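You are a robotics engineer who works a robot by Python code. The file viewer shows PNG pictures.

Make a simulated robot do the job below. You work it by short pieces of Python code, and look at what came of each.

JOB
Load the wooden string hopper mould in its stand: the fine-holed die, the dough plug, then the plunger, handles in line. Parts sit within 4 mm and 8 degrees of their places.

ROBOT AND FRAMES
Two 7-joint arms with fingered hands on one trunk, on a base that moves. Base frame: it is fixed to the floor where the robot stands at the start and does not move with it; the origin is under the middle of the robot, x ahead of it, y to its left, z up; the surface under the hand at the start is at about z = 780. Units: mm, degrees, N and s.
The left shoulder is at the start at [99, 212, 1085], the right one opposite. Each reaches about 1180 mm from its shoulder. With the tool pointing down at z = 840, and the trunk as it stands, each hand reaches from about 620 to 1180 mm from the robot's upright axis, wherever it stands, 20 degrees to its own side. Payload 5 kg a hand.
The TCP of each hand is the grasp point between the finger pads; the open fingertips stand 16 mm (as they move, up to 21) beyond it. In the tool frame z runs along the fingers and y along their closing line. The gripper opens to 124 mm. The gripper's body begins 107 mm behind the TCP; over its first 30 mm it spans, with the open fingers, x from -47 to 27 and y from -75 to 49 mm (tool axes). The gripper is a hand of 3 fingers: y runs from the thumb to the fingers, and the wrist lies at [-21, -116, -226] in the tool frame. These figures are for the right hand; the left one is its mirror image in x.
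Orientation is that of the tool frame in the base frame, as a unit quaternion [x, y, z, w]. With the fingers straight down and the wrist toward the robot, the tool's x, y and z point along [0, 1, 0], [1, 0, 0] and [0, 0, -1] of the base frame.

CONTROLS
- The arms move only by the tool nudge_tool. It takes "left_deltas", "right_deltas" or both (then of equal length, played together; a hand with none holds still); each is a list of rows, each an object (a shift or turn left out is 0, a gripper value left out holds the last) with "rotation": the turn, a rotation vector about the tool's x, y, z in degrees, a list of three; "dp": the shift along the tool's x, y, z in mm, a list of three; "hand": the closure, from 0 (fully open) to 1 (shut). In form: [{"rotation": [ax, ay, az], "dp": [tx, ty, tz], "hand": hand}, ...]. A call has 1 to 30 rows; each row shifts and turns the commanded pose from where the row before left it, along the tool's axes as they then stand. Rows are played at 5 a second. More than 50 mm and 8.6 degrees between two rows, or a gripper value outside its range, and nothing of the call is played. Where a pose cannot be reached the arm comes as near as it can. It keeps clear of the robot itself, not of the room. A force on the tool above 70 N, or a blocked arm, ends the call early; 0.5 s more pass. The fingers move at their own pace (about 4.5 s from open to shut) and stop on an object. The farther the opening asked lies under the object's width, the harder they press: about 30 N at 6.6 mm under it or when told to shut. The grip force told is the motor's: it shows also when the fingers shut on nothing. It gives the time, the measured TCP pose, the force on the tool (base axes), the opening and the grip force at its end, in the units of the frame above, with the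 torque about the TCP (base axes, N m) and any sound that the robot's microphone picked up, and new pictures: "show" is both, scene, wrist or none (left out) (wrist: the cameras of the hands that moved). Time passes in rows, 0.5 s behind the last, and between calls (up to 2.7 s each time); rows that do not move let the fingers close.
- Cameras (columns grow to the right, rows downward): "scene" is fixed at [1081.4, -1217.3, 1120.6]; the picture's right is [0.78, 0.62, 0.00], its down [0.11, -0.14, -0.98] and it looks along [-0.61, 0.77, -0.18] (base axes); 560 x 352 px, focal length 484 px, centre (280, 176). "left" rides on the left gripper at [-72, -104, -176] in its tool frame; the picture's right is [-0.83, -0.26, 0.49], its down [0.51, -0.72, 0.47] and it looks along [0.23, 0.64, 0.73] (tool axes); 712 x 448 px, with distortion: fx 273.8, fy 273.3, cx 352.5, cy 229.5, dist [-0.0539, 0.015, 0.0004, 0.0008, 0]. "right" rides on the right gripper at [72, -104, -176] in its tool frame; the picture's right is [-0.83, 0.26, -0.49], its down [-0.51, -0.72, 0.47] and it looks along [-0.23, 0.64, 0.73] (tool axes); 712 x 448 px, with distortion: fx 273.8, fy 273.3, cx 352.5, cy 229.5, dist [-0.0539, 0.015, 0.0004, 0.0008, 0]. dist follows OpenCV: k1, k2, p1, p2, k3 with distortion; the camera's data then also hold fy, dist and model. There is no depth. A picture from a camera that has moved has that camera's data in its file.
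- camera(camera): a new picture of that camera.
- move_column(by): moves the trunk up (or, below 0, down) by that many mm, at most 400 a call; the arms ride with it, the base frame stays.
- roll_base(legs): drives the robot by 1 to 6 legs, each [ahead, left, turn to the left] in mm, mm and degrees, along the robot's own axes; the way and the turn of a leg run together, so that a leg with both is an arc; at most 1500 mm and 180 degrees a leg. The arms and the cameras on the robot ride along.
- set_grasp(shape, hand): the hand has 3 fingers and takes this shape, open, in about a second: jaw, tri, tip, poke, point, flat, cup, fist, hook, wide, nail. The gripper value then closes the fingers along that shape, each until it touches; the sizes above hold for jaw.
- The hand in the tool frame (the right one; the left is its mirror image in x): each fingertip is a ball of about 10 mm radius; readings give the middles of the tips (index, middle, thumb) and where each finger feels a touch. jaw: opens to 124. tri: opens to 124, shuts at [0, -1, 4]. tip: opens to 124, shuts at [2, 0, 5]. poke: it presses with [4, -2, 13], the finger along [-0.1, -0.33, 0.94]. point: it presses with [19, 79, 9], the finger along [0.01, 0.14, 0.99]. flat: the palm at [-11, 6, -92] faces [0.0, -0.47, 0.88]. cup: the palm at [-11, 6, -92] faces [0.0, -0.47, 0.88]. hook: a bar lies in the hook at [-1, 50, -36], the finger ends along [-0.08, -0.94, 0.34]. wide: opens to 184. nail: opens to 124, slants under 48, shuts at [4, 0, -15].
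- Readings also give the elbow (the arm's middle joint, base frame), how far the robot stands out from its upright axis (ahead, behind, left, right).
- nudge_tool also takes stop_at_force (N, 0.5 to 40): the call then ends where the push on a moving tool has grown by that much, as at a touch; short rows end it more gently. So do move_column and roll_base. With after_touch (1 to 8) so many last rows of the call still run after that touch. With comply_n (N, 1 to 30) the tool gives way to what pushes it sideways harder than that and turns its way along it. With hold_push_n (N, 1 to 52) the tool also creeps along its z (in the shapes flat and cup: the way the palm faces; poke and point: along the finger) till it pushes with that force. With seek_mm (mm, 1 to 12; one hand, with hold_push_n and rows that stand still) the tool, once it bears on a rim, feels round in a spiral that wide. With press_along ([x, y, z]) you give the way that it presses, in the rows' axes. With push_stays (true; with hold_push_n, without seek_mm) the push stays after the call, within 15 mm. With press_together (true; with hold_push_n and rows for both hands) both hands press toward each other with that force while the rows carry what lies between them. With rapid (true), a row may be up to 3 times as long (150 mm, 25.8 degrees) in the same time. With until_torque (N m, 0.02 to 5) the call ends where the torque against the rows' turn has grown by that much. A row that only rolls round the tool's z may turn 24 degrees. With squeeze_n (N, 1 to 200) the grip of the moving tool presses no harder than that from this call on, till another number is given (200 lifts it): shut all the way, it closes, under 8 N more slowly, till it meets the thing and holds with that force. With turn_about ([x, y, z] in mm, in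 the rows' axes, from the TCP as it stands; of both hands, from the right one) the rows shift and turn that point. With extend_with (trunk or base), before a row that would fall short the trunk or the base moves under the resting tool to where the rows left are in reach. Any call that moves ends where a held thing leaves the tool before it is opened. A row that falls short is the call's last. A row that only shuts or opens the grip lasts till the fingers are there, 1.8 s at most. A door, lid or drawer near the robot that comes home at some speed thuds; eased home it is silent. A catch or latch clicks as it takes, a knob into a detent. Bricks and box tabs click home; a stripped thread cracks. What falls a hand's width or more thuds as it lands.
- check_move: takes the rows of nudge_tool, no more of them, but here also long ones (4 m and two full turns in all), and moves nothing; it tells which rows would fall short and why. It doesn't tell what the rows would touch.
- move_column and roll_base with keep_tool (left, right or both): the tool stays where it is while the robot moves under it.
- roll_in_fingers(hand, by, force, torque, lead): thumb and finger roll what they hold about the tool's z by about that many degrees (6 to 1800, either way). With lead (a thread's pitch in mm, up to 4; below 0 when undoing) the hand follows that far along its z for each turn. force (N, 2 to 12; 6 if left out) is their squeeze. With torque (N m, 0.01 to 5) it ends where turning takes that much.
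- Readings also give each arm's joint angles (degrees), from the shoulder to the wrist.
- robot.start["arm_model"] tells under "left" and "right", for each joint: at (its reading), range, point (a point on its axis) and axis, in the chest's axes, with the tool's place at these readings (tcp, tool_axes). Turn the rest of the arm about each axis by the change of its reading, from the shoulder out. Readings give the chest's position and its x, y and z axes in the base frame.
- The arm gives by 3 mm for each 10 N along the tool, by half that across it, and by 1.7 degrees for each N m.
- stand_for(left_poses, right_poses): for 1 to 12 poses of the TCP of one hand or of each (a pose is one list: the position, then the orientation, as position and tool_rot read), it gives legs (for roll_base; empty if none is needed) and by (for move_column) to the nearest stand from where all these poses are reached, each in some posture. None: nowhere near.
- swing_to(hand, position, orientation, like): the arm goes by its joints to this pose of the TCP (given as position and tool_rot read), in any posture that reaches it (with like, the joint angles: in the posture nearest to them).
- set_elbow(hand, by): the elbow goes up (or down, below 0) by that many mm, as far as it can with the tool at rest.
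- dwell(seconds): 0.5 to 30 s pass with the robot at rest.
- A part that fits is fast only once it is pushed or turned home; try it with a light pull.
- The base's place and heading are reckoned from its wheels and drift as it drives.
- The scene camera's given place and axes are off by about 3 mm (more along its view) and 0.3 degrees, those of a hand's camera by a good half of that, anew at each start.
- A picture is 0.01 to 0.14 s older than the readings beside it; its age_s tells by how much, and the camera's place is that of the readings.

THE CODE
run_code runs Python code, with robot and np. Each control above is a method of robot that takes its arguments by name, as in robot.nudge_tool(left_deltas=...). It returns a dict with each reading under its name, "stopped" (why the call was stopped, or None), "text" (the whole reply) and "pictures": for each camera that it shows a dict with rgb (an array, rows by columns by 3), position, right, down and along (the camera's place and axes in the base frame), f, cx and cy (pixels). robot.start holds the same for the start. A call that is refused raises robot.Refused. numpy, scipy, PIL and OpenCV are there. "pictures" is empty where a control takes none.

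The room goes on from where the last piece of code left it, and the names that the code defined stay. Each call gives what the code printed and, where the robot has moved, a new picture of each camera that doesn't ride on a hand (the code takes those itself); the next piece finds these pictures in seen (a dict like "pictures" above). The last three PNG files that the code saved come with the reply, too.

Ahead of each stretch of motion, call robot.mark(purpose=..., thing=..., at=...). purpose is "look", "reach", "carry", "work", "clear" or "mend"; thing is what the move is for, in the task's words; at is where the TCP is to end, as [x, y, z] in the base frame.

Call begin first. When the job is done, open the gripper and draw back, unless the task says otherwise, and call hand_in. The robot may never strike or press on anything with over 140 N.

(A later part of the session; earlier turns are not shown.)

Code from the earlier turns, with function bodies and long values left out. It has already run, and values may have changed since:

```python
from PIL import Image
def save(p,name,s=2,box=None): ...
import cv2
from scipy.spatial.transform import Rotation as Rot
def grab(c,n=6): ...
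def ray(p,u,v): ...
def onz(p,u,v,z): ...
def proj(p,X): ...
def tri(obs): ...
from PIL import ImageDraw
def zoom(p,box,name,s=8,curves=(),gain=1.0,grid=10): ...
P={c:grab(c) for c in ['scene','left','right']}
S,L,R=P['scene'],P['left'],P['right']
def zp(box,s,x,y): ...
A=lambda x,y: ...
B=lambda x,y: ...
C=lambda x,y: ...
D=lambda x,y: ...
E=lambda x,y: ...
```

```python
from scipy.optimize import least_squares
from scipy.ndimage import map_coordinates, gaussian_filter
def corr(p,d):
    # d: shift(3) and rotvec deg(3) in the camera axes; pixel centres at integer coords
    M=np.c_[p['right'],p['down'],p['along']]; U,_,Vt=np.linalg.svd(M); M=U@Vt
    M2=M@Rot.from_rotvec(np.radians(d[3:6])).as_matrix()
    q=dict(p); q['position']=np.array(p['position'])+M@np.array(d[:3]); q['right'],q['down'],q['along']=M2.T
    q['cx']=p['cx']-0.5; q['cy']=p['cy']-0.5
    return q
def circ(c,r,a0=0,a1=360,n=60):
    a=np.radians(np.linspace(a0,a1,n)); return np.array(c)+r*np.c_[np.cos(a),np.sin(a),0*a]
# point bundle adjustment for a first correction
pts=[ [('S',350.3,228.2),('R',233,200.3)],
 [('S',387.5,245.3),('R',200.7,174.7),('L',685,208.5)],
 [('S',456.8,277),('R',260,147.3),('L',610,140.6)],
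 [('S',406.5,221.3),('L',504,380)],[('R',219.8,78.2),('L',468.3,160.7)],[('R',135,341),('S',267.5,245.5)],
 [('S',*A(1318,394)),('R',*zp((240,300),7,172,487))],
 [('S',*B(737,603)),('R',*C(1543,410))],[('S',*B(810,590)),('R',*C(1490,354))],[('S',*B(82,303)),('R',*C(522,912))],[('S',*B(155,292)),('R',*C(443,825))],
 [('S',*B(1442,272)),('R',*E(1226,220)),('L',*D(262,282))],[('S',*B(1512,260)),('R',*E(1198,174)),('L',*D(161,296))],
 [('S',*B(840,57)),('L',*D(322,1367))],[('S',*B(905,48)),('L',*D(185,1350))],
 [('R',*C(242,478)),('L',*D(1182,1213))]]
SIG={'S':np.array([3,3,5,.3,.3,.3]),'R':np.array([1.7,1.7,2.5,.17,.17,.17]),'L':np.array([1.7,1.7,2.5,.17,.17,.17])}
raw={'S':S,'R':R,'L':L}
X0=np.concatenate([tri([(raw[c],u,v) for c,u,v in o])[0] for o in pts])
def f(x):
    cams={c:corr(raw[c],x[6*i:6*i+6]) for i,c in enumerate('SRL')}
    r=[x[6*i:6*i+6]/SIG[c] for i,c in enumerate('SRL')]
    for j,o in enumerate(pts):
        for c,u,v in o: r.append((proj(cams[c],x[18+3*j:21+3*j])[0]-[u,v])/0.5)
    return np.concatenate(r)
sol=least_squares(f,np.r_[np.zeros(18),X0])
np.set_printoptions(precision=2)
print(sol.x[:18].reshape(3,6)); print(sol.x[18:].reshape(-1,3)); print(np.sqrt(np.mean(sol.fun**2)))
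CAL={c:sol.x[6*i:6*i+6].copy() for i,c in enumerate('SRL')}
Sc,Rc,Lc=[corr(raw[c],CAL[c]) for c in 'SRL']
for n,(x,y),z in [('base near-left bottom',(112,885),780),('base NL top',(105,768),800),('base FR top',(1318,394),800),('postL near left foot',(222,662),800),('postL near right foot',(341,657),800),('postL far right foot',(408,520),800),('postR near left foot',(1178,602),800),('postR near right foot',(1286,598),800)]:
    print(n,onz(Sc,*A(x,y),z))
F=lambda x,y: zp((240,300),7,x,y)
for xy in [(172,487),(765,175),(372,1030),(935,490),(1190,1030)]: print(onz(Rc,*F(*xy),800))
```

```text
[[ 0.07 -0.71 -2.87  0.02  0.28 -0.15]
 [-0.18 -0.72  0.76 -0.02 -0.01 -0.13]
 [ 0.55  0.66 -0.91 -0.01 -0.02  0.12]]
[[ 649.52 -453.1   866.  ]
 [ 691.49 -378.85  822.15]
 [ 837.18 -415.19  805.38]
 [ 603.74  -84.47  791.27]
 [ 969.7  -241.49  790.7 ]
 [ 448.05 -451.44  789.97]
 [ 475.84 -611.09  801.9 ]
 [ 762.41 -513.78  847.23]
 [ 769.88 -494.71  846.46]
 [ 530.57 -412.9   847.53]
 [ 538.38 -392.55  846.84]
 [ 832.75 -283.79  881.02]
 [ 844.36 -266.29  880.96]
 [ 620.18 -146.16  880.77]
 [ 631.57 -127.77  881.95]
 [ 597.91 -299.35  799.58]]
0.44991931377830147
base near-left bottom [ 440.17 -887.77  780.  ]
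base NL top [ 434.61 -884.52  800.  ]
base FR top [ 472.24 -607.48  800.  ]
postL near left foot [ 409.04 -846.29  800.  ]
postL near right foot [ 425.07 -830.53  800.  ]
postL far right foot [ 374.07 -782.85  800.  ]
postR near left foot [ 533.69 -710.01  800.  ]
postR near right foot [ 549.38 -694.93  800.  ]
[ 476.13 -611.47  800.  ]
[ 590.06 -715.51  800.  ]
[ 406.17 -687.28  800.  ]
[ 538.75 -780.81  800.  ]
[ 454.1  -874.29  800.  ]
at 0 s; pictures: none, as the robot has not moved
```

```python
def edges(p,curve,w=2.0,minc=6,sig=0.5):
    # subpixel edge points along the normals of a projected 3D curve
    img=gaussian_filter(np.array(p['rgb'],float),(sig,sig,0))
    q=proj(p,curve); t=np.gradient(q,axis=0); t/=np.linalg.norm(t,axis=1)[:,None]; n=np.c_[-t[:,1],t[:,0]]
    s=np.arange(-w-0.5,w+0.51,0.1); out=[]
    pp=q[:,None,:]+s[None,:,None]*n[:,None,:]
    prof=np.stack([map_coordinates(img[...,k],[pp[...,1],pp[...,0]],order=3,mode='nearest') for k in range(3)],-1)
    for i in range(len(q)):
        if not(2<q[i,0]<img.shape[1]-3 and 2<q[i,1]<img.shape[0]-3): continue
        g=np.linalg.norm(prof[i,10:]-prof[i,:-10],axis=1); k=int(np.argmax(g))
        if 0<k<len(g)-1 and g[k]>minc: out.append(q[i]+s[k+5]*n[i])
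    return np.array(out).reshape(-1,2)
def cdist(p,curve,e):
    q=proj(p,curve); a=q[:-1]; d=q[1:]-a; l2=(d*d).sum(1)+1e-12
    w=e[:,None,:]-a[None]; t=np.clip((w*d).sum(2)/l2,0,1); r=w-t[...,None]*d
    k=np.argmin((r*r).sum(2),1); i=np.arange(len(e))
    return (d[k,0]*w[i,k,1]-d[k,1]*w[i,k,0])/np.sqrt(l2[k])
def seg(a,b,n=20): return np.linspace(np.array(a,float),np.array(b,float),n)
def az(p,c): 
    d=np.array(p['position'])[:2]-np.array(c)[:2]; return np.degrees(np.arctan2(d[1],d[0]))
def sil(p,c,r,z0,z1,side,n=10):
    d=np.array(p['position'])[:2]-np.array(c)[:2]; a=np.arctan2(d[1],d[0])+side*np.arccos(r/np.linalg.norm(d))
    x,y=c[0]+r*np.cos(a),c[1]+r*np.sin(a); return seg([x,y,z0],[x,y,z1],n)
def fit(model,x0,prior=None,ws=(3,2,1.5),minc=6,verbose=True):
    x=np.array(x0,float)
    for w in ws:
        Es=[edges(p,c,w,minc) for p,c in model(x)]
        def f(x):
            r=[cdist(p,c,e)/0.4 for (p,c),e in zip(model(x),Es) if len(e)]
            if prior: r.append(np.atleast_1d(prior(x)))
            return np.concatenate(r)
        so=least_squares(f,x,loss='soft_l1',x_scale=1.0,diff_step=None); x=so.x
    if verbose: print('fit',x,'rms px',round(0.4*np.sqrt(np.mean(so.fun**2)),2),[len(e) for e in Es])
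    return x
ZB=791
def cylmodel(p,top=(0,360),inner=True,bot=(-70,70),sides=(1,-1)):
    def m(x):
        cx,cy,zt,r,ri=x; a=az(p,x); o=[]
        if top: o.append((p,circ([cx,cy,zt],r,a+top[0],a+top[1])))
        if inner: o.append((p,circ([cx,cy,zt],ri,a+(90 if inner=='far' else 0),a+(270 if inner=='far' else 360))))
        if bot: o.append((p,circ([cx,cy,ZB],r,a+bot[0],a+bot[1],25)))
        for s in sides: o.append((p,sil(p,x,r,ZB+2,zt-2,s)))
        return o
    return m
res={}
for nm,p,kw,x0 in [('mouldS',Sc,dict(sides=(-1,)),[649.5,-453,866,36,24.5]),('mouldR',Rc,dict(sides=(1,)),[649.5,-453,866,36,24.5]),
   ('dieS',Sc,dict(inner='far'),[837,-415,805,23.5,20]),('dieL',Lc,dict(inner='far'),[837,-415,805,23.5,20]),('dieR',Rc,dict(inner=False),[837,-415,805,23.5,20]),
   ('plugL',Lc,dict(inner=False),[691.5,-379,822,23.5,20]),('plugR',Rc,dict(inner=False,sides=(-1,),bot=(-70,30)),[691.5,-379,822,23.5,20]),
   ('plungS',Sc,dict(inner=False,top=None),[732,-206,860,23.5,20]),('plungR',Rc,dict(inner=False,top=None),[732,-206,850,23.5,20])]:
    print(nm,end=' '); m=cylmodel(p,**kw); x=fit(m,x0,prior=lambda x:(x-np.array(x0))/20); res[nm]=(x,m(x))
zoom(Sc,(300,185,500,305),'a.png',8,gain=1.2,curves=[c for k in res if k[-1]=='S' for _,c in res[k][1]])
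zoom(Rc,(75,85,305,275),'b.png',7,gain=1.1,curves=[c for k in res if k[-1]=='R' for _,c in res[k][1]])
zoom(Lc,(570,110,712,250),'c.png',9,gain=1.3,curves=[c for k in res if k[-1]=='L' for _,c in res[k][1]])
```

```text
mouldS fit [ 650.24 -453.76  866.25   36.01   24.34] rms px 0.22 [42, 60, 25, 10]
mouldR fit [ 650.99 -453.64  865.55   36.21   24.25] rms px 0.18 [56, 60, 20, 9]
dieS fit [ 837.62 -413.81  804.54   24.11   24.18] rms px 0.3 [49, 60, 25, 10, 10]
dieL fit [ 837.35 -412.71  805.35   22.57   22.54] rms px 0.59 [55, 53, 23, 10, 10]
dieR fit [ 837.84 -415.72  803.15   23.48   20.  ] rms px 0.39 [56, 25, 10, 7]
plugL fit [ 691.71 -380.57  819.37   23.19   20.  ] rms px 0.18 [48, 25, 5, 10]
plugR fit [ 692.62 -378.6   820.2    22.96   20.  ] rms px 0.25 [59, 24, 10]
plungS fit [ 730.96 -203.03  860.     23.2    20.  ] rms px 0.36 [25, 8, 10]
plungR fit [ 734.04 -205.1   850.03   23.95   20.  ] rms px 0.22 [25, 10, 10]
at 0 s; pictures: a.png, b.png, c.png
```

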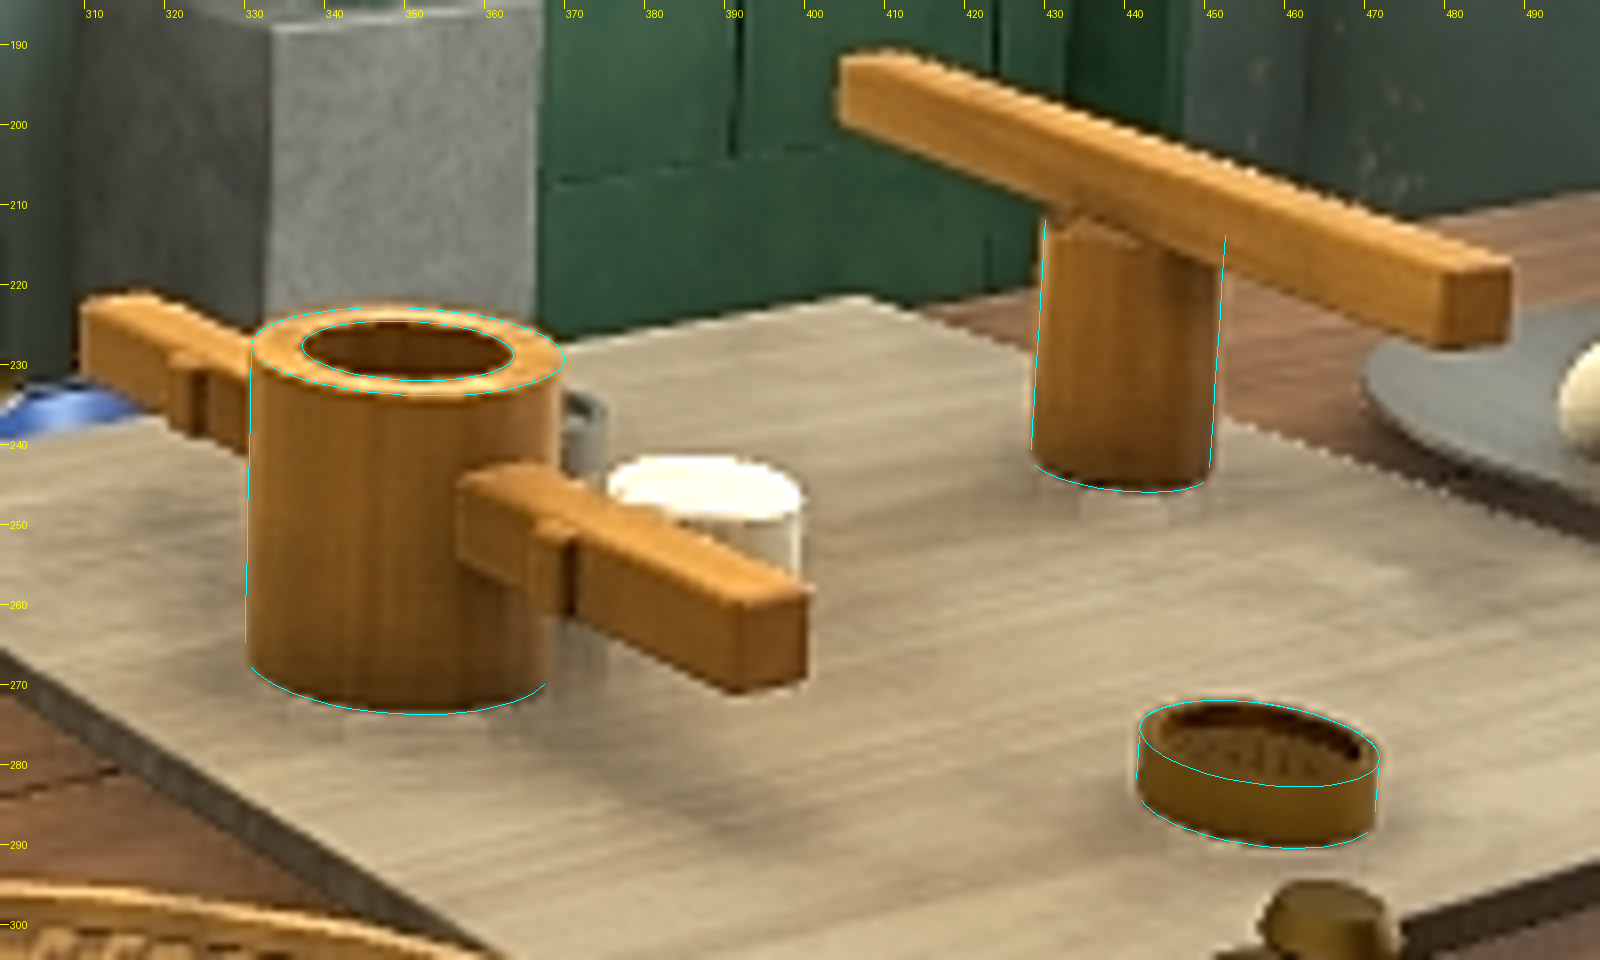

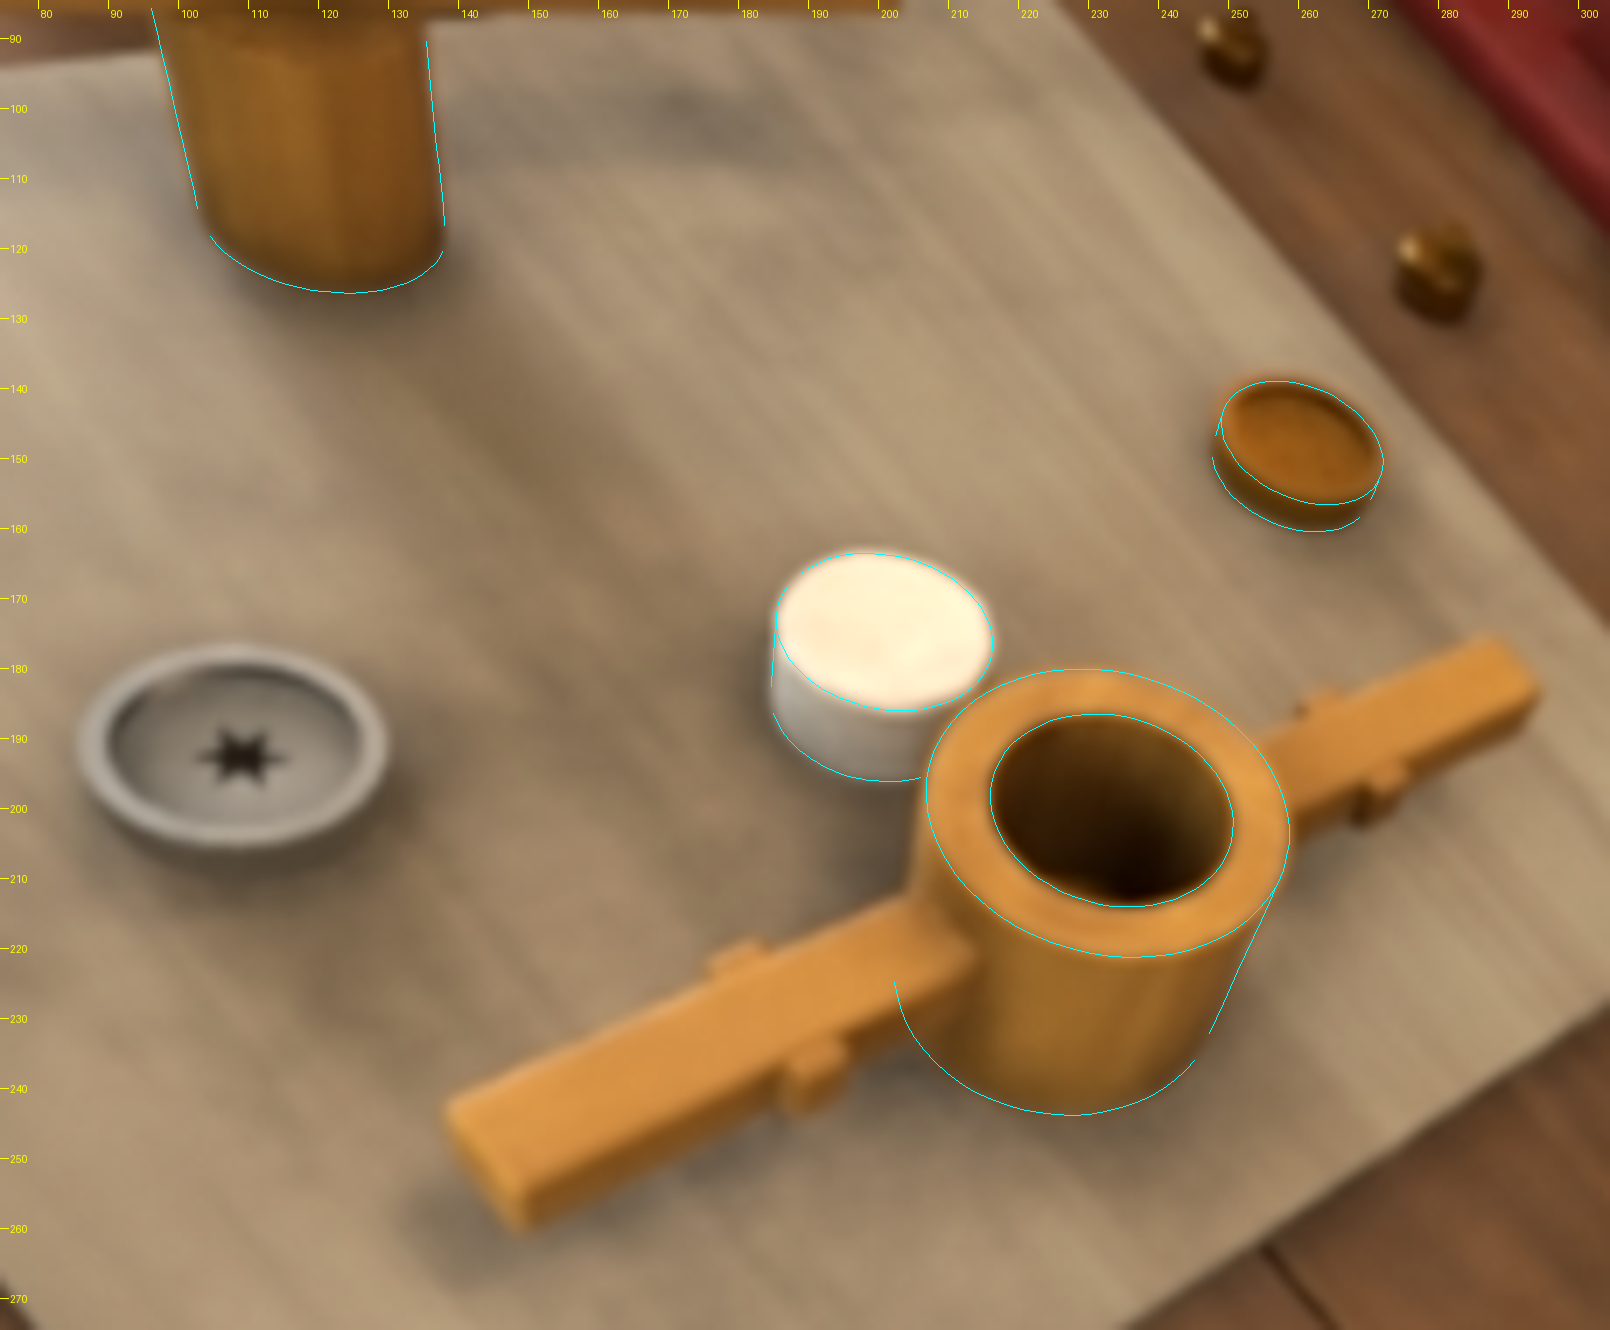

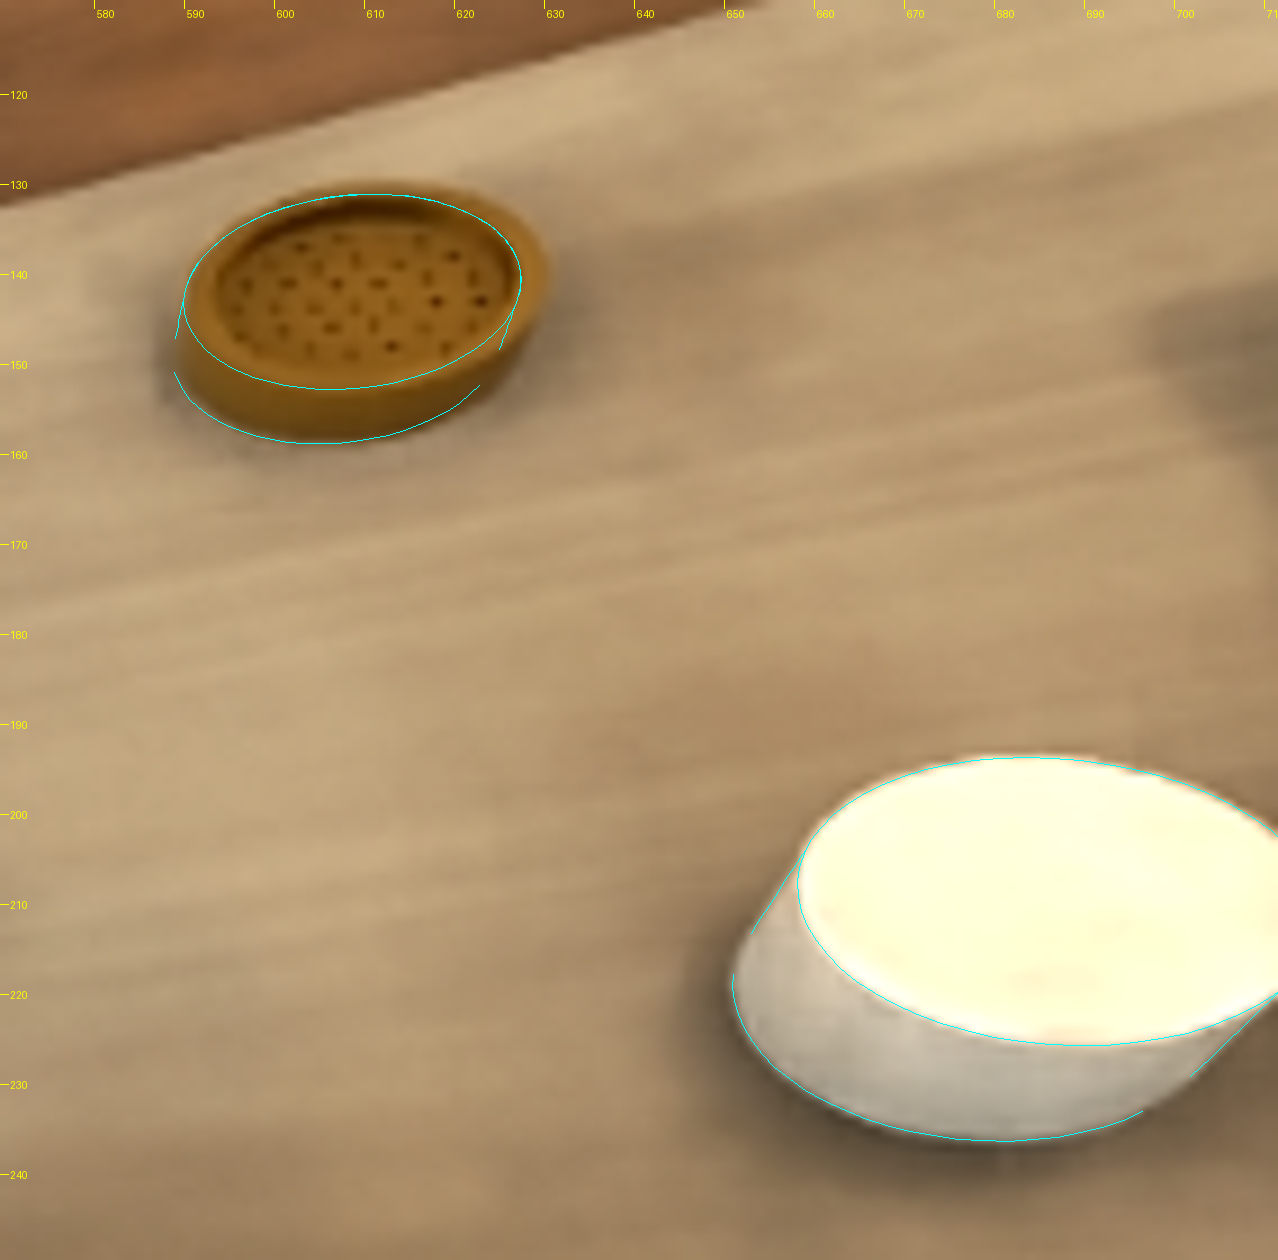

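```python
def frame(cx,cy,deg):
    a=np.radians(deg); ea=np.array([np.cos(a),np.sin(a),0]); en=np.array([np.sin(a),-np.cos(a),0])
    return lambda u,v,z: np.array([cx,cy,0])+u*ea+v*en+np.array([0,0,z])
def standmodel(x):
    cx,cy,th,zb,hl,hw,pi,po,pw,zt,zn=x; T=frame(cx,cy,th); o=[]
    o+=[(Sc,seg(T(-hl+4,hw,zb),T(hl-45,hw,zb),40)),(Sc,seg(T(-hl+4,hw,zt),T(0,hw,zt))),(Sc,seg(T(-hl,hw,zt+3),T(-hl,hw,zb-3),8)),
        (Sc,seg(T(-hl,hw-5,zb),T(-hl,15,zb))),(Sc,seg(T(hl,hw-25,zb),T(hl,-hw+5,zb))),(Sc,seg(T(-60,-hw,zb),T(75,-hw,zb),40))]
    for u0,u1 in [(-po,-pi),(pi,po)]:
        o+=[(Sc,seg(T(u0+3,pw,zb),T(u1-3,pw,zb),10)),(Sc,seg(T(u0,pw,zb+3),T(u0,pw,zn-3))),(Sc,seg(T(u1,pw,zb+3),T(u1,pw,zn-3)))]
    o+=[(Sc,seg(T(-pi,-pw,zb+20),T(-pi,-pw,zn-3)))]
    o+=[(Rc,seg(T(hl,-hw+5,zb),T(hl,hw-25,zb),30)),(Rc,seg(T(hl-80,hw,zb),T(-85,hw,zb),30))]
    return o
x0=np.array([457.1,-749.9,47.3,801,115,80,81,103,35,780,855])
xs=fit(standmodel,x0,prior=lambda x:(x-x0)/np.array([20,20,5,5,10,10,10,10,10,1,.01]))
T=frame(*xs[:3]); cx,cy,th,zb,hl,hw,pi,po,pw,zt,zn=xs
def onplane(p,u,v,P0,n):
    o,d=ray(p,u,v); return o+d*((P0-o)@n)/(d@n)
ea=T(1,0,0)-T(0,0,0); en=T(0,1,0)-T(0,0,0)
def loc(X): w=X-T(0,0,0); return np.array([w@ea,w@en,w[2]])
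for n,xy in [('seam',(318,365)),('near top outer',(320,240)),('near top inner',(337,213)),('far top inner',(362,168)),('far top outer',(381,148)),('far notch bottom',(364,275))]:
    print(n,loc(onplane(Sc,*A(*xy),T(-pi,0,0),ea)))
print('seam',loc(onplane(Sc,*A(270,370),T(0,pw,0),en)),loc(onplane(Sc,*A(1230,317),T(0,pw,0),en)))
for z in (876,878,880):
  print(z,[loc(onz(Sc,*A(*xy),z)).round(1) for xy in [(265,243),(275,216),(310,171),(320,150),(1220,193),(1220,169),(1215,130),(1215,111)]])
zoom(Sc,(76,226,126,276),'a.png',20,gain=2.2,grid=5)
zoom(Sc,(60,215,240,335),'b.png',8,gain=1.6,curves=[c for p,c in standmodel(xs) if p is Sc])
zoom(Rc,(240,300,440,448),'c.png',7,gain=1.4,curves=[c for p,c in standmodel(xs) if p is Rc]+[seg(T(hl,-hw,zb),T(-hl,-hw,zb)),np.array([T(pi,-pw,878),T(po,-pw,878),T(po,-15,878),T(pi,-15,878),T(pi,-pw,878)])])
Tm=frame(650.5,-453.6,-23.7); ma=Tm(1,0,0)-Tm(0,0,0); mn=Tm(0,1,0)-Tm(0,0,0)
for xy in [(708,680),(755,660),(785,775),(835,755),(802,803),(848,783),(1298,420),(1330,408),(1378,508),(1410,492)]:
    w=onz(Rc,*C(*xy),846)-Tm(0,0,0); print(xy,round(w@ma,1),round(w@mn,1))
```

```text
fit [ 456.11 -748.31   47.4   801.7   114.37   80.5    80.76  102.29   38.36  778.53  855.  ] rms px 0.28 [40, 20, 8, 20, 20, 39, 10, 20, 19, 10, 20, 20, 20, 2, 25]
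seam [-80.76  39.81 862.5 ]
near top outer [-80.76  31.07 884.58]
near top inner [-80.76  14.45 884.68]
far top inner [-80.76 -11.68 885.85]
far top outer [-80.76 -31.82 884.  ]
far notch bottom [-80.76  -7.1  864.69]
seam [-89.88  38.36 861.48] [ 92.26  38.36 862.43]
876 [array([-96.9,   4.3, 876. ]), array([-98.6, -13.4, 876. ]), array([-97.8, -44.2, 876. ]), array([-98.7, -59.6, 876. ]), array([ 91.5,  -0.2, 876. ]), array([ 91.9, -17. , 876. ]), array([ 91.5, -45.9, 876. ]), array([ 91.9, -60.7, 876. ])]
878 [array([-95.5,  10.6, 878. ]), array([-97.2,  -7. , 878. ]), array([-96.4, -37.5, 878. ]), array([-97.3, -52.7, 878. ]), array([ 91.4,   6.2, 878. ]), array([ 91.8, -10.5, 878. ]), array([ 91.4, -39.2, 878. ]), array([ 91.8, -53.9, 878. ])]
880 [array([-94. ,  16.9, 880. ]), array([-95.7,  -0.5, 880. ]), array([-94.9, -30.8, 880. ]), array([-95.9, -45.9, 880. ]), array([ 91.3,  12.5, 880. ]), array([ 91.7,  -4. , 880. ]), array([ 91.3, -32.5, 880. ]), array([ 91.6, -47. , 880. ])]
(708, 680) -76.9 -15.4
(755, 660) -67.6 -15.2
(785, 775) -76.7 9.0
(835, 755) -67.0 9.8
(802, 803) -77.5 15.6
(848, 783) -68.4 16.2
(1298, 420) 66.9 -15.4
(1330, 408) 76.4 -14.9
(1378, 508) 68.1 13.9
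(1410, 492) 78.4 13.8
at 0 s; pictures: a.png, b.png, c.png
```

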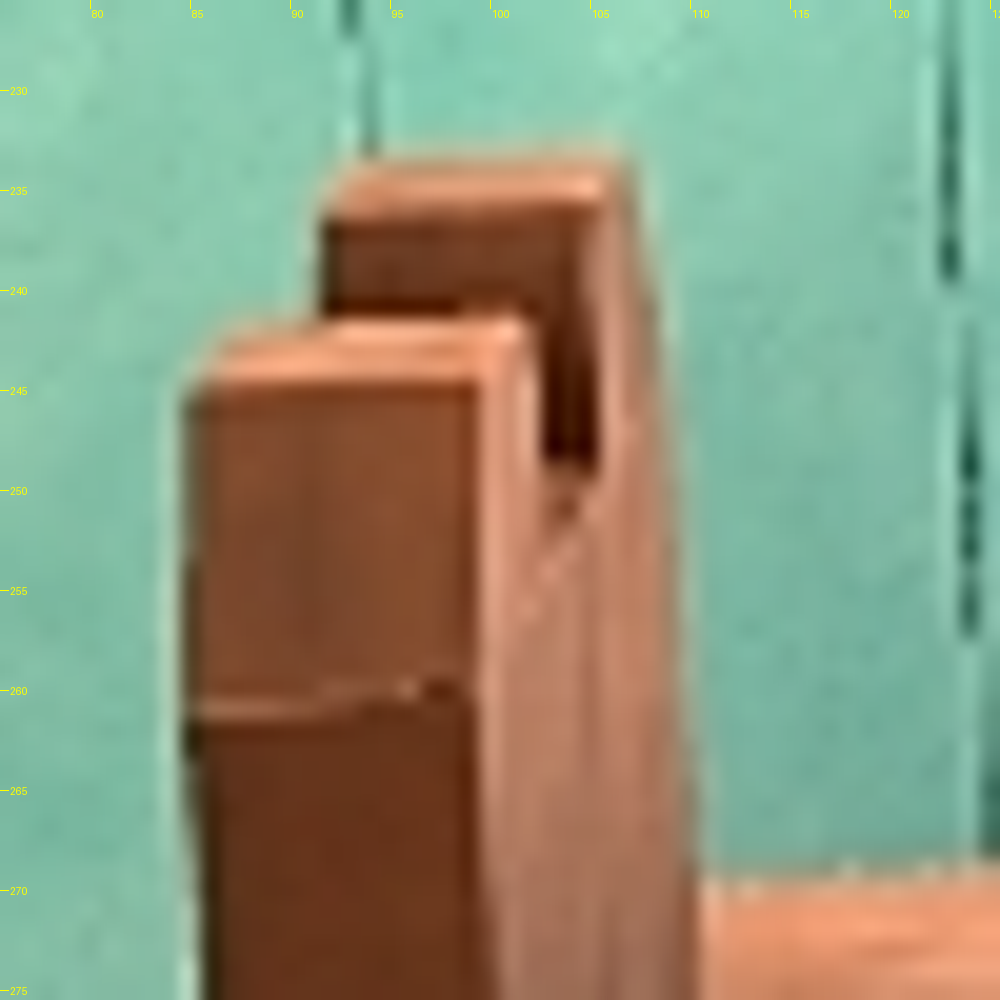

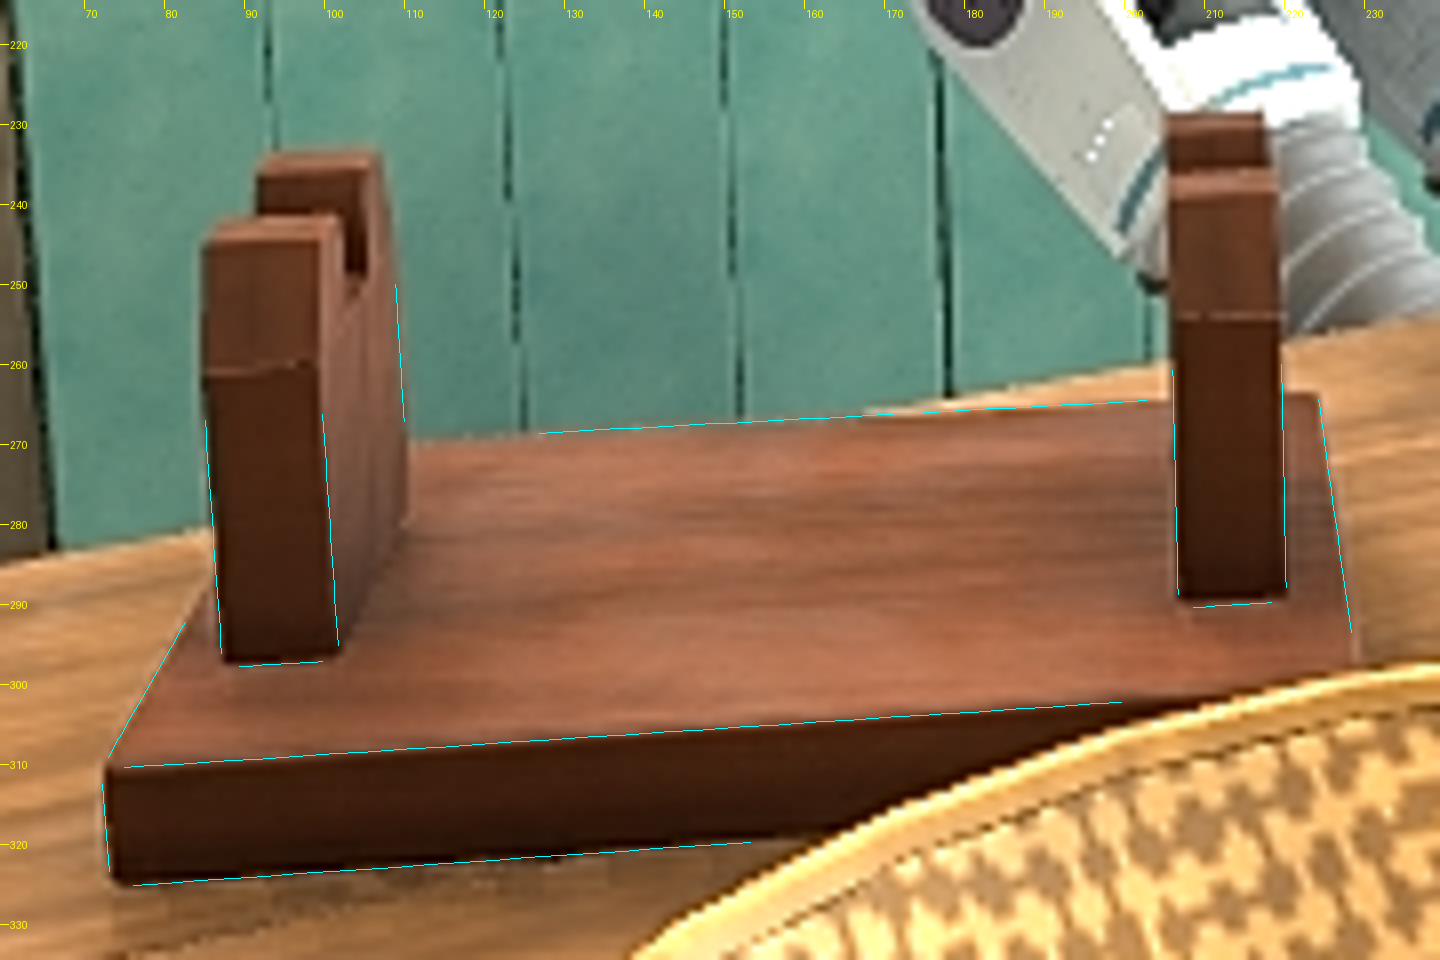

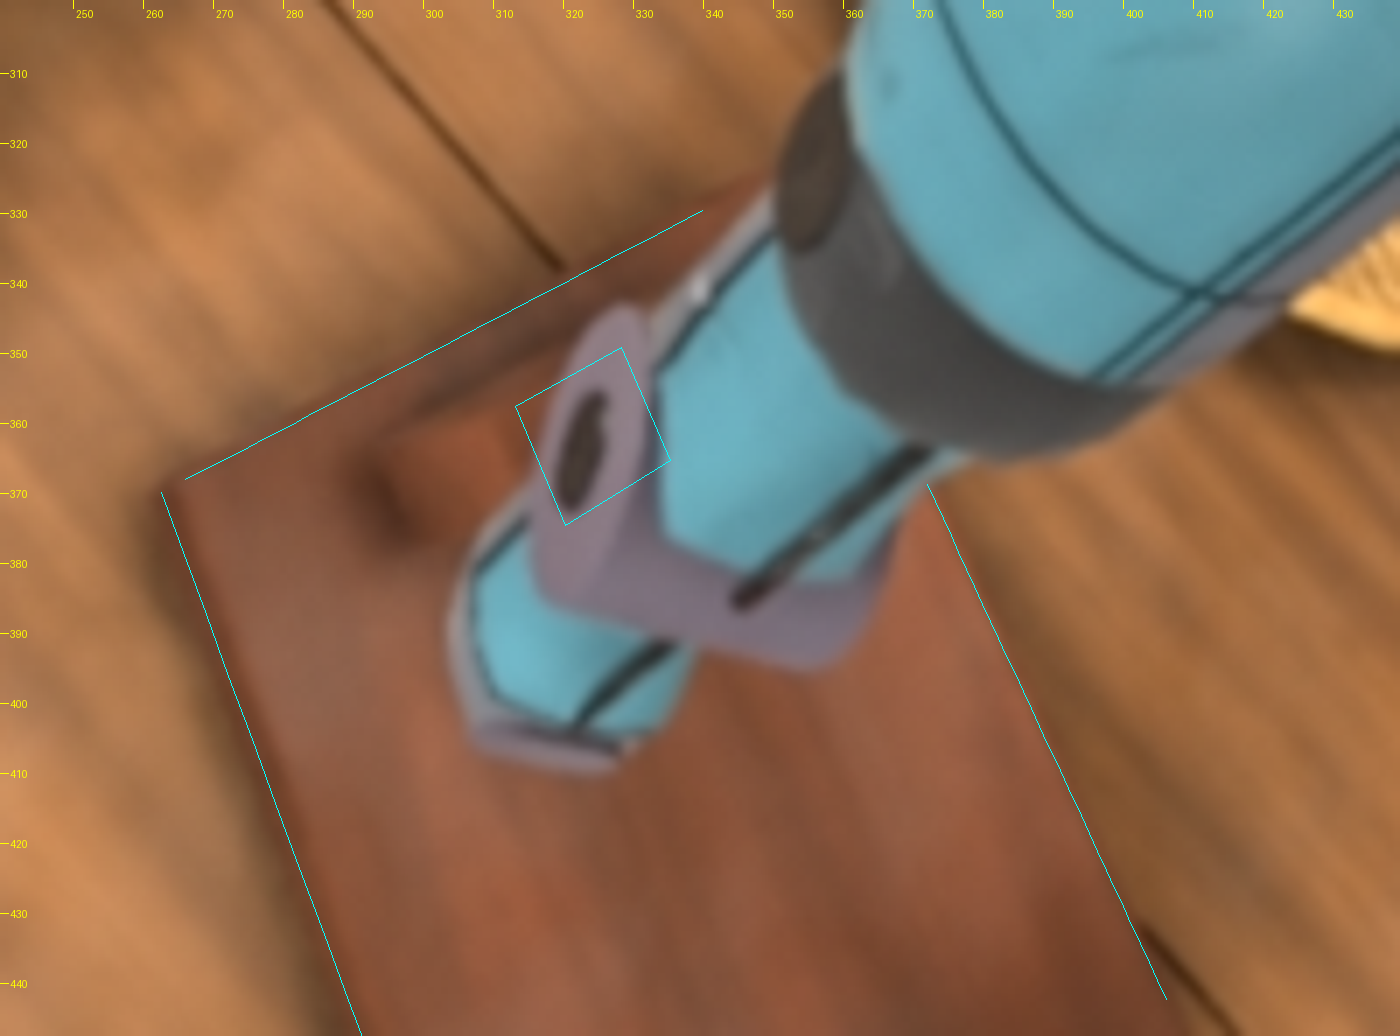

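```python
from scipy.spatial.transform import Slerp
from scipy.interpolate import CubicSpline, PchipInterpolator
def Ryaw(psi):
    a=np.radians(psi); y=np.array([np.cos(a),np.sin(a),0]); z=np.array([0,0,-1.]); return Rot.from_matrix(np.c_[np.cross(y,z),y,z])
last=robot.start
def cur(): return np.array(last['right_position'],float),Rot.from_quat(last['right_tool_rot'])
def torows(poses,start=None):
    p,r=start or cur(); rows=[]
    for q,s,h in poses:
        row={'dp':[float(v) for v in r.inv().apply(np.array(q)-p)],'rotation':[float(v) for v in np.degrees((r.inv()*s).as_rotvec())]}
        if h is not None: row['hand']=float(h)
        rows.append(row); p,r=np.array(q,float),s
    return rows
def rep(r):
    global last; last=r; p,q=cur(); M=q.as_matrix()
    print('t',r['t'],'stop',r['stopped'],'pos',p,'yaw',round(np.degrees(np.arctan2(M[1,1],M[0,1])),2),'z',M[:,2].round(4).tolist())
    for k in r:
        if (k.startswith('right_') and k not in('right_position','right_tool_rot')) or k not in robot.start: print('  ',k,r[k])
seq=[([650,-453,930],66.3),([650,-453,852],66.3),([650,-453,975],66.3),([456,-748,975],-42.6),([456,-748,887],-42.6),([456,-748,960],-42.6),
     ([837,-415,900],30),([837,-415,807],30),([837,-415,950],30),([456,-748,950],30),([456,-748,915],30),([456,-748,960],30),([692,-379,900],30),([692,-379,820],30),([692,-379,950],30),([732,-205,950],57),([732,-205,875],57),([732,-205,1010],57),([456,-748,1010],-42.6),([456,-748,950],-42.6)]
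print(robot.check_move(right_deltas=torows([(p,Ryaw(a),None) for p,a in seq]))['text'])
```

```text
right hand would fall short: row 4, 5, 6 (row 4: joint 2, 7 at its end (1 is at the shoulder); short by 53.0 mm and 17.0 degrees; another posture of the arm reaches the last pose; with extend_with the robot looks for a place from which the rows are in reach)
right fingertips at the last pose, as now bent (base frame): [[514.0, -790.0, 946.0], [498.0, -809.0, 945.0], [403.0, -699.0, 948.0]]
at 0 s; pictures: scene
```

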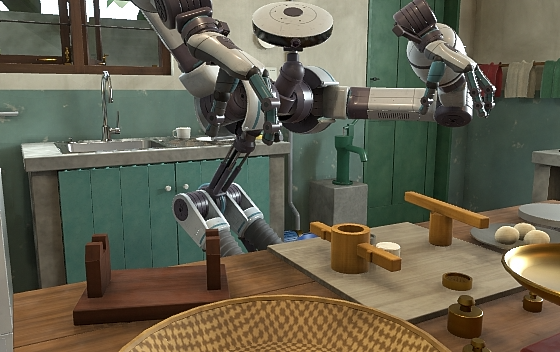

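```python
AM=robot.start['arm_model']['right']
CP=np.array(robot.start['chest position']); CA=np.array(robot.start['chest axes']).T
def fk(q,AM=AM,full=False):
    Rm=np.eye(3); t=np.zeros(3); pts=[]
    for i in range(7):
        ax=np.array(AM['axis'][i]); ax=ax/np.linalg.norm(ax); p=np.array(AM['point'][i])
        pts.append(CP+CA@(Rm@p+t))
        Ri=Rot.from_rotvec(ax*np.radians(q[i]-AM['at'][i])).as_matrix()
        t=t+Rm@(p-Ri@p); Rm=Rm@Ri
    pos=CP+CA@(Rm@np.array(AM['tcp'])+t); M=CA@Rm@np.array(AM['tool_axes']).T
    return (pos,M,np.array(pts)) if full else (pos,M)
print(fk(AM['at'],full=True))
LO,HI=np.array(AM['range']).T
def ik(p,r,q0,w=0.01):
    def f(q):
        pos,M=fk(q); return np.r_[pos-p,3*np.degrees((Rot.from_matrix(M)*r.inv()).as_rotvec()),w*(q-q0)]
    s=least_squares(f,np.clip(q0,LO+.01,HI-.01),bounds=(LO,HI),max_nfev=60); return s.x,np.linalg.norm(s.fun[:6])
rng=np.random.default_rng(0)
np.set_printoptions(precision=0)
for p,a in [([650,-453,852],66.3),([650,-453,852],-113.7),([456,-748,887],-42.6),([456,-748,887],137.4)]:
    print(p,a); out=[]
    for k in range(25):
        q,e=ik(np.array(p),Ryaw(a),rng.uniform(LO,HI))
        if e<1: out.append(np.r_[q,fk(q,full=True)[2][3],np.minimum(q-LO,HI-q).min()])
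    out=sorted(out,key=lambda o:-o[-1])
    for o in out[:10]: print('  ',o)
np.set_printoptions(precision=2)
```

```text
(array([ 513.98, -599.8 , 1048.22]), array([[ 0.,  1.,  0.],
       [ 1.,  0.,  0.],
       [ 0.,  0., -1.]]), array([[  99.83, -127.7 , 1084.98],
       [  99.83, -211.4 , 1084.98],
       [  66.66, -290.3 , 1200.28],
       [  19.17, -493.7 , 1464.41],
       [ 144.75, -552.5 , 1419.39],
       [ 398.12, -621.2 , 1273.68],
       [ 431.3 , -621.2 , 1229.79]]))
[650, -453, 852] 66.3
   [ -14.  100.   44.  102.  -54.   59.  122.  198. -679. 1134.   42.]
   [ 115.   83.  -78.  102.  -63.   66.  127.  195. -681. 1073.   42.]
   [ 118.   83.  -82.  102.  -62.   66.  127.  195. -682. 1077.   42.]
   [ -27.   98.   60.  102.  -57.   62.  124.  196. -681. 1113.   39.]
   [ -12.  100.   42.  102.  126.  -59.  -58.  198. -678. 1136.   38.]
   [  62.   67.   -9.  102.  100.  -86.  -46.  215. -650.  927.   29.]
   [ 143.   82. -110.  102.  -59.   63.  125.  195. -681. 1101.   27.]
   [  61.   62.   -4.  102.  -84.   91.  135.  224. -634.  896.   24.]
   [  10.  130.   -7.  102.   -4.   42.   84.  267. -581. 1341.   17.]
   [ 155.   -5.  123.  102.  -97.  -90. -152.  528. -197. 1301.   15.]
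[650, -453, 852] -113.7
   [ -14.  127.   36.  109.  -88.   99.  -22.  353. -581. 1257.   16.]
   [ 158.   58. -132.  109.   87. -106.  158.  347. -602. 1212.    9.]
   [ -24.  121.   50.  109.  -94.  107.  -23.  346. -606. 1201.    8.]
   [ 155.   59. -128.  109.  -94.  108.  -23.  346. -608. 1196.    7.]
   [  85.  -20.   36.  109.   93.  106. -139.  461.  -64.  805.    3.]
   [ 144.   63. -113.  109.   81. -115.  157.  343. -621. 1146.    0.]
   [ 144.   63. -113.  109.  -99.  115.  -23.  342. -621. 1146.    0.]
   [  -2.  147.   11.  109.  107.  -76.  154.  380. -466. 1380.    0.]
   [ 144.   63. -113.  109.   81. -115.  157.  343. -621. 1146.    0.]
   [  -2.  147.   11.  109.  107.  -76.  154.  380. -466. 1380.    0.]
[456, -748, 887] -42.6
   [ -12.   60.   70.  117.   56.  -85.   38.  -49. -643.  938.   27.]
   [ -16.   61.   72.  117.   57.  -83.   39.  -55. -646.  953.   27.]
   [ -13.   60.   71.  117.   57.  -85.   38.  -50. -644.  941.   27.]
   [ -11.   60.   70.  117.   56.  -86.   37.  -46. -642.  931.   27.]
   [ -33.   63.   82.  117.   61.  -76.   43.  -74. -653. 1013.   27.]
   [ 100.  119.  -72.  118. -111.   55. -126.  -79. -645. 1184.   26.]
   [ 124.    6.   85.  118.  126.   89.  100.  571. -300. 1072.   26.]
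   [  90.  121.  -67.  118.   71.  -49.   57.  -69. -638. 1225.   26.]
   [  74.  126.  -60.  118. -107.   39. -119.  -42. -619. 1295.   21.]
   [  72.  126.  -60.  118.   73.  -37.   62.  -35. -615. 1307.   21.]
[456, -748, 887] 137.4
   [  18.  123.  -24.   80.  -34.   96.   15.  207. -621. 1310.   19.]
   [  20.  121.  -22.   80.  -37.   97.   18.  196. -630. 1298.   18.]
   [  22.  118.  -20.   80.  -40.   99.   20.  186. -639. 1286.   16.]
   [  10.  132.  -31.   80.  -22.   90.    5.  262. -578. 1349.   15.]
   [   7.  136.  -34.   80.  -16.   89.    0.  290. -556. 1359.   11.]
   [  20.  121.  -22.   80.  144.  -97. -163.  199. -628. 1301.    9.]
   [ 130.   15.   90.   80.   56.  112.  -57.  553. -368. 1114.    3.]
   [ 127.   15.   87.   80. -121. -114.  121.  553. -368. 1093.    1.]
   [  38.   99.  -10.   80.  -59.  115.   34.  133. -685. 1157.    0.]
   [ 126.   15.   86.   80.   60.  115.  -60.  553. -368. 1085.    0.]
at 0 s; pictures: none, as the robot has not moved
```

```python
seq=[([650,-453,930],66.3),([650,-453,852],66.3),([650,-453,975],66.3),([456,-748,975],137.4),([456,-748,887],137.4),([456,-748,960],137.4),
     ([837,-415,900],50),([837,-415,807],50),([837,-415,950],50),([456,-748,950],50),([456,-748,915],50),([456,-748,960],50),([692,-379,900],50),([692,-379,820],50),([692,-379,950],50),([456,-748,950],50),([456,-748,915],50),([456,-748,960],50),([732,-205,950],57),([732,-205,875],57),([732,-205,1010],57),([456,-748,1010],137.4),([456,-748,950],137.4),([456,-748,1050],137.4)]
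print(robot.check_move(right_deltas=torows([(p,Ryaw(a),None) for p,a in seq]))['text'])
# winnowing tray rim
for z in (810,830,850): print(z,[onz(Sc,u,v,z).round() for u,v in [(120,350),(200,308),(290,295),(380,309),(450,350)]],[onz(Rc,u,v,z).round() for u,v in [(357,240),(365,280),(450,350),(488,320)]])
```

```text
Traceback (most recent call last):
  File "code10", line 4, in <module>
    print(robot.check_move(right_deltas=torows([(p,Ryaw(a),None) for p,a in seq]))['text'])
          ~~~~~~~~~~~~~~~~^^^^^^^^^^^^^^^^^^^^^^^^^^^^^^^^^^^^^^^^^^^^^^^^^^^^^^^^
Refused: row 19 goes too far
at 0 s; pictures: scene
```

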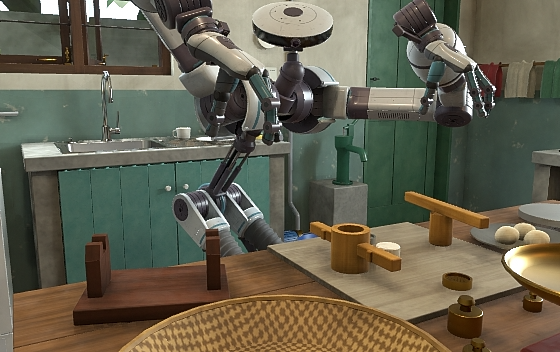

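```python
for s in (seq[:18],seq[:6]+seq[17:]):
    print(robot.check_move(right_deltas=torows([(p,Ryaw(a),None) for p,a in s]))['text'])
for z in (810,830,850): print(z,[onz(Sc,u,v,z).round() for u,v in [(120,350),(200,308),(290,295),(380,309),(450,350)]],[onz(Rc,u,v,z).round() for u,v in [(357,240),(365,280),(450,350),(488,320)]])
print('scale pan',tri([(Rc,368,107),(Sc,570,270)]), onz(Rc,332,90,880),onz(Rc,345,118,880),onz(Rc,400,138,880))
print('weight',tri([(Rc,326,161),(Sc,466,297),(Lc,668,66)]))
```

```text
every row is in reach
right fingertips at the last pose, as now bent (base frame): [[494.0, -688.0, 956.0], [514.0, -703.0, 955.0], [409.0, -803.0, 958.0]]
every row is in reach
right fingertips at the last pose, as now bent (base frame): [[397.0, -707.0, 1046.0], [413.0, -688.0, 1045.0], [509.0, -797.0, 1048.0]]
810 [array([ 600., -915.,  810.]), array([ 590., -777.,  810.]), array([ 665., -660.,  810.]), array([ 795., -617.,  810.]), array([ 913., -666.,  810.])] [array([ 754., -677.,  810.]), array([ 679., -718.,  810.]), array([ 633., -940.,  810.]), array([  751., -1057.,   810.])]
830 [array([ 631., -934.,  830.]), array([ 622., -805.,  830.]), array([ 692., -696.,  830.]), array([ 814., -656.,  830.]), array([ 923., -701.,  830.])] [array([ 737., -670.,  830.]), array([ 666., -709.,  830.]), array([ 622., -920.,  830.]), array([  734., -1032.,   830.])]
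850 [array([ 662., -954.,  850.]), array([ 654., -833.,  850.]), array([ 719., -732.,  850.]), array([ 832., -695.,  850.]), array([ 934., -737.,  850.])] [array([ 721., -662.,  850.]), array([ 653., -699.,  850.]), array([ 611., -900.,  850.]), array([  718., -1006.,   850.])]
scale pan (array([1019.3, -561.7,  912.4]), [6.8, 6.8]) [1060.03 -467.24  880.  ] [ 989.44 -528.73  880.  ] [1066.24 -674.22  880.  ]
weight (array([ 890. , -542.6,  827.7]), [2.1, 2.0, 0.7])
at 0 s; pictures: scene
```

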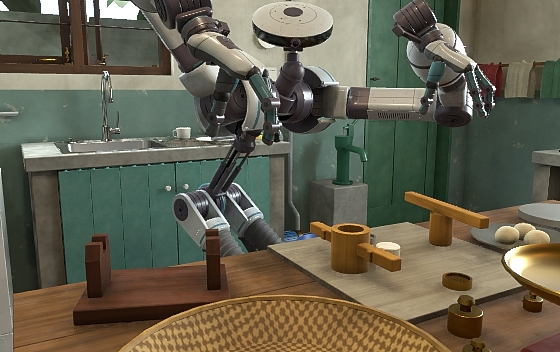

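```python
def yaw(r): M=r.as_matrix(); return np.degrees(np.arctan2(M[1,1],M[0,1]))
def rounded(W,rad):
    W=[np.array(w,float) for w in W]; out=[W[0]]
    for i in range(1,len(W)-1):
        a,b,c=W[i-1:i+2]; la,lc=np.linalg.norm(a-b),np.linalg.norm(c-b)
        r=rad[i-1] if hasattr(rad,'__len__') else rad
        ra=min(r,la*(0.5 if i>1 else 1)); rc=min(r,lc*(0.5 if i<len(W)-2 else 1))
        p,q=b+(a-b)/la*ra,b+(c-b)/lc*rc
        out+=[(1-t)**2*p+2*t*(1-t)*b+t*t*q for t in np.linspace(0,1,15)]
    out.append(W[-1]); out=np.array(out); s=np.r_[0,np.cumsum(np.linalg.norm(np.diff(out,axis=0),axis=1))]
    return out,s
def plan(W,R1,n,hand=None,rad=60,turn=(0,1),ramp=(0.25,0.3),start=None):
    p0,R0=start or cur(); pts,s=rounded([p0]+list(W),rad)
    t=(np.arange(n)+0.5)/n; v=np.minimum(1,np.minimum(t/max(ramp[0],1e-6),(1-t)/max(ramp[1],1e-6))); u=np.cumsum(v)/v.sum()
    tt=np.clip((t-turn[0])/(turn[1]-turn[0]),0,1); w=np.minimum(1,np.minimum(tt/0.2,(1-tt)/0.2)); w=np.clip(np.cumsum(w)/w.sum(),0,1)
    sl=Slerp([0,1],Rot.concatenate([R0,R1])); poses=[]
    for i in range(n):
        h=None if hand is None else (hand if np.isscalar(hand) else hand[0]+(hand[1]-hand[0])*w[i])
        poses.append((np.array([np.interp(u[i]*s[-1],s,pts[:,k]) for k in range(3)]),sl(w[i]),h))
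    rows=torows(poses,(p0,R0))
    print('max step',round(max(np.linalg.norm(r['dp']) for r in rows),1),round(max(np.linalg.norm(r['rotation']) for r in rows),1))
    return rows
VIEWS={'start':P}
def look(name):
    VIEWS[name]={'right':grab('right'),'scene':grab('scene'),'pose':cur()}
    return corr(VIEWS[name]['right'],CAL['R']),corr(VIEWS[name]['scene'],CAL['S'])
Rg=Ryaw(66.3); g=np.array([650.5,-453.6,852])+Rg.apply([3,0,0])
robot.mark(purpose='reach',thing='mould',at=g.tolist())
rep(robot.nudge_tool(right_deltas=plan([g+[0,0,125],g+[0,0,65]],Rg,13,hand=(0,0.2),turn=(0,0.92))))
Rv,Sv=look('m_hover'); save(Rv,'a.png',2)
```

```text
max step 27.2 6.9
t 3.0 stop None pos [ 646.4 -453.   916.7] yaw 66.35 z [-0.0024, -0.0015, -1.0]
   right_contact_force [0.1, 0.1, -0.2]
   right_ft_torque [0.01, 0.01, -0.02]
   right_grip_width 100.5
   right_grip_force 0.0
   right_shape jaw
   right_fingertips [[8.1, 58.2, 4.2], [-15.2, 59.8, 5.4], [0.3, -61.3, 4.2]]
   right_joint angles [17.1, 117.9, 4.0, 102.3, -28.7, 51.4, 107.9]
   right_elbow [208.6, -635.6, 1286.3]
   right joints allow a turn about the tool's z of [60.0, -310.0]
at 3 s; pictures: scene, a.png
```

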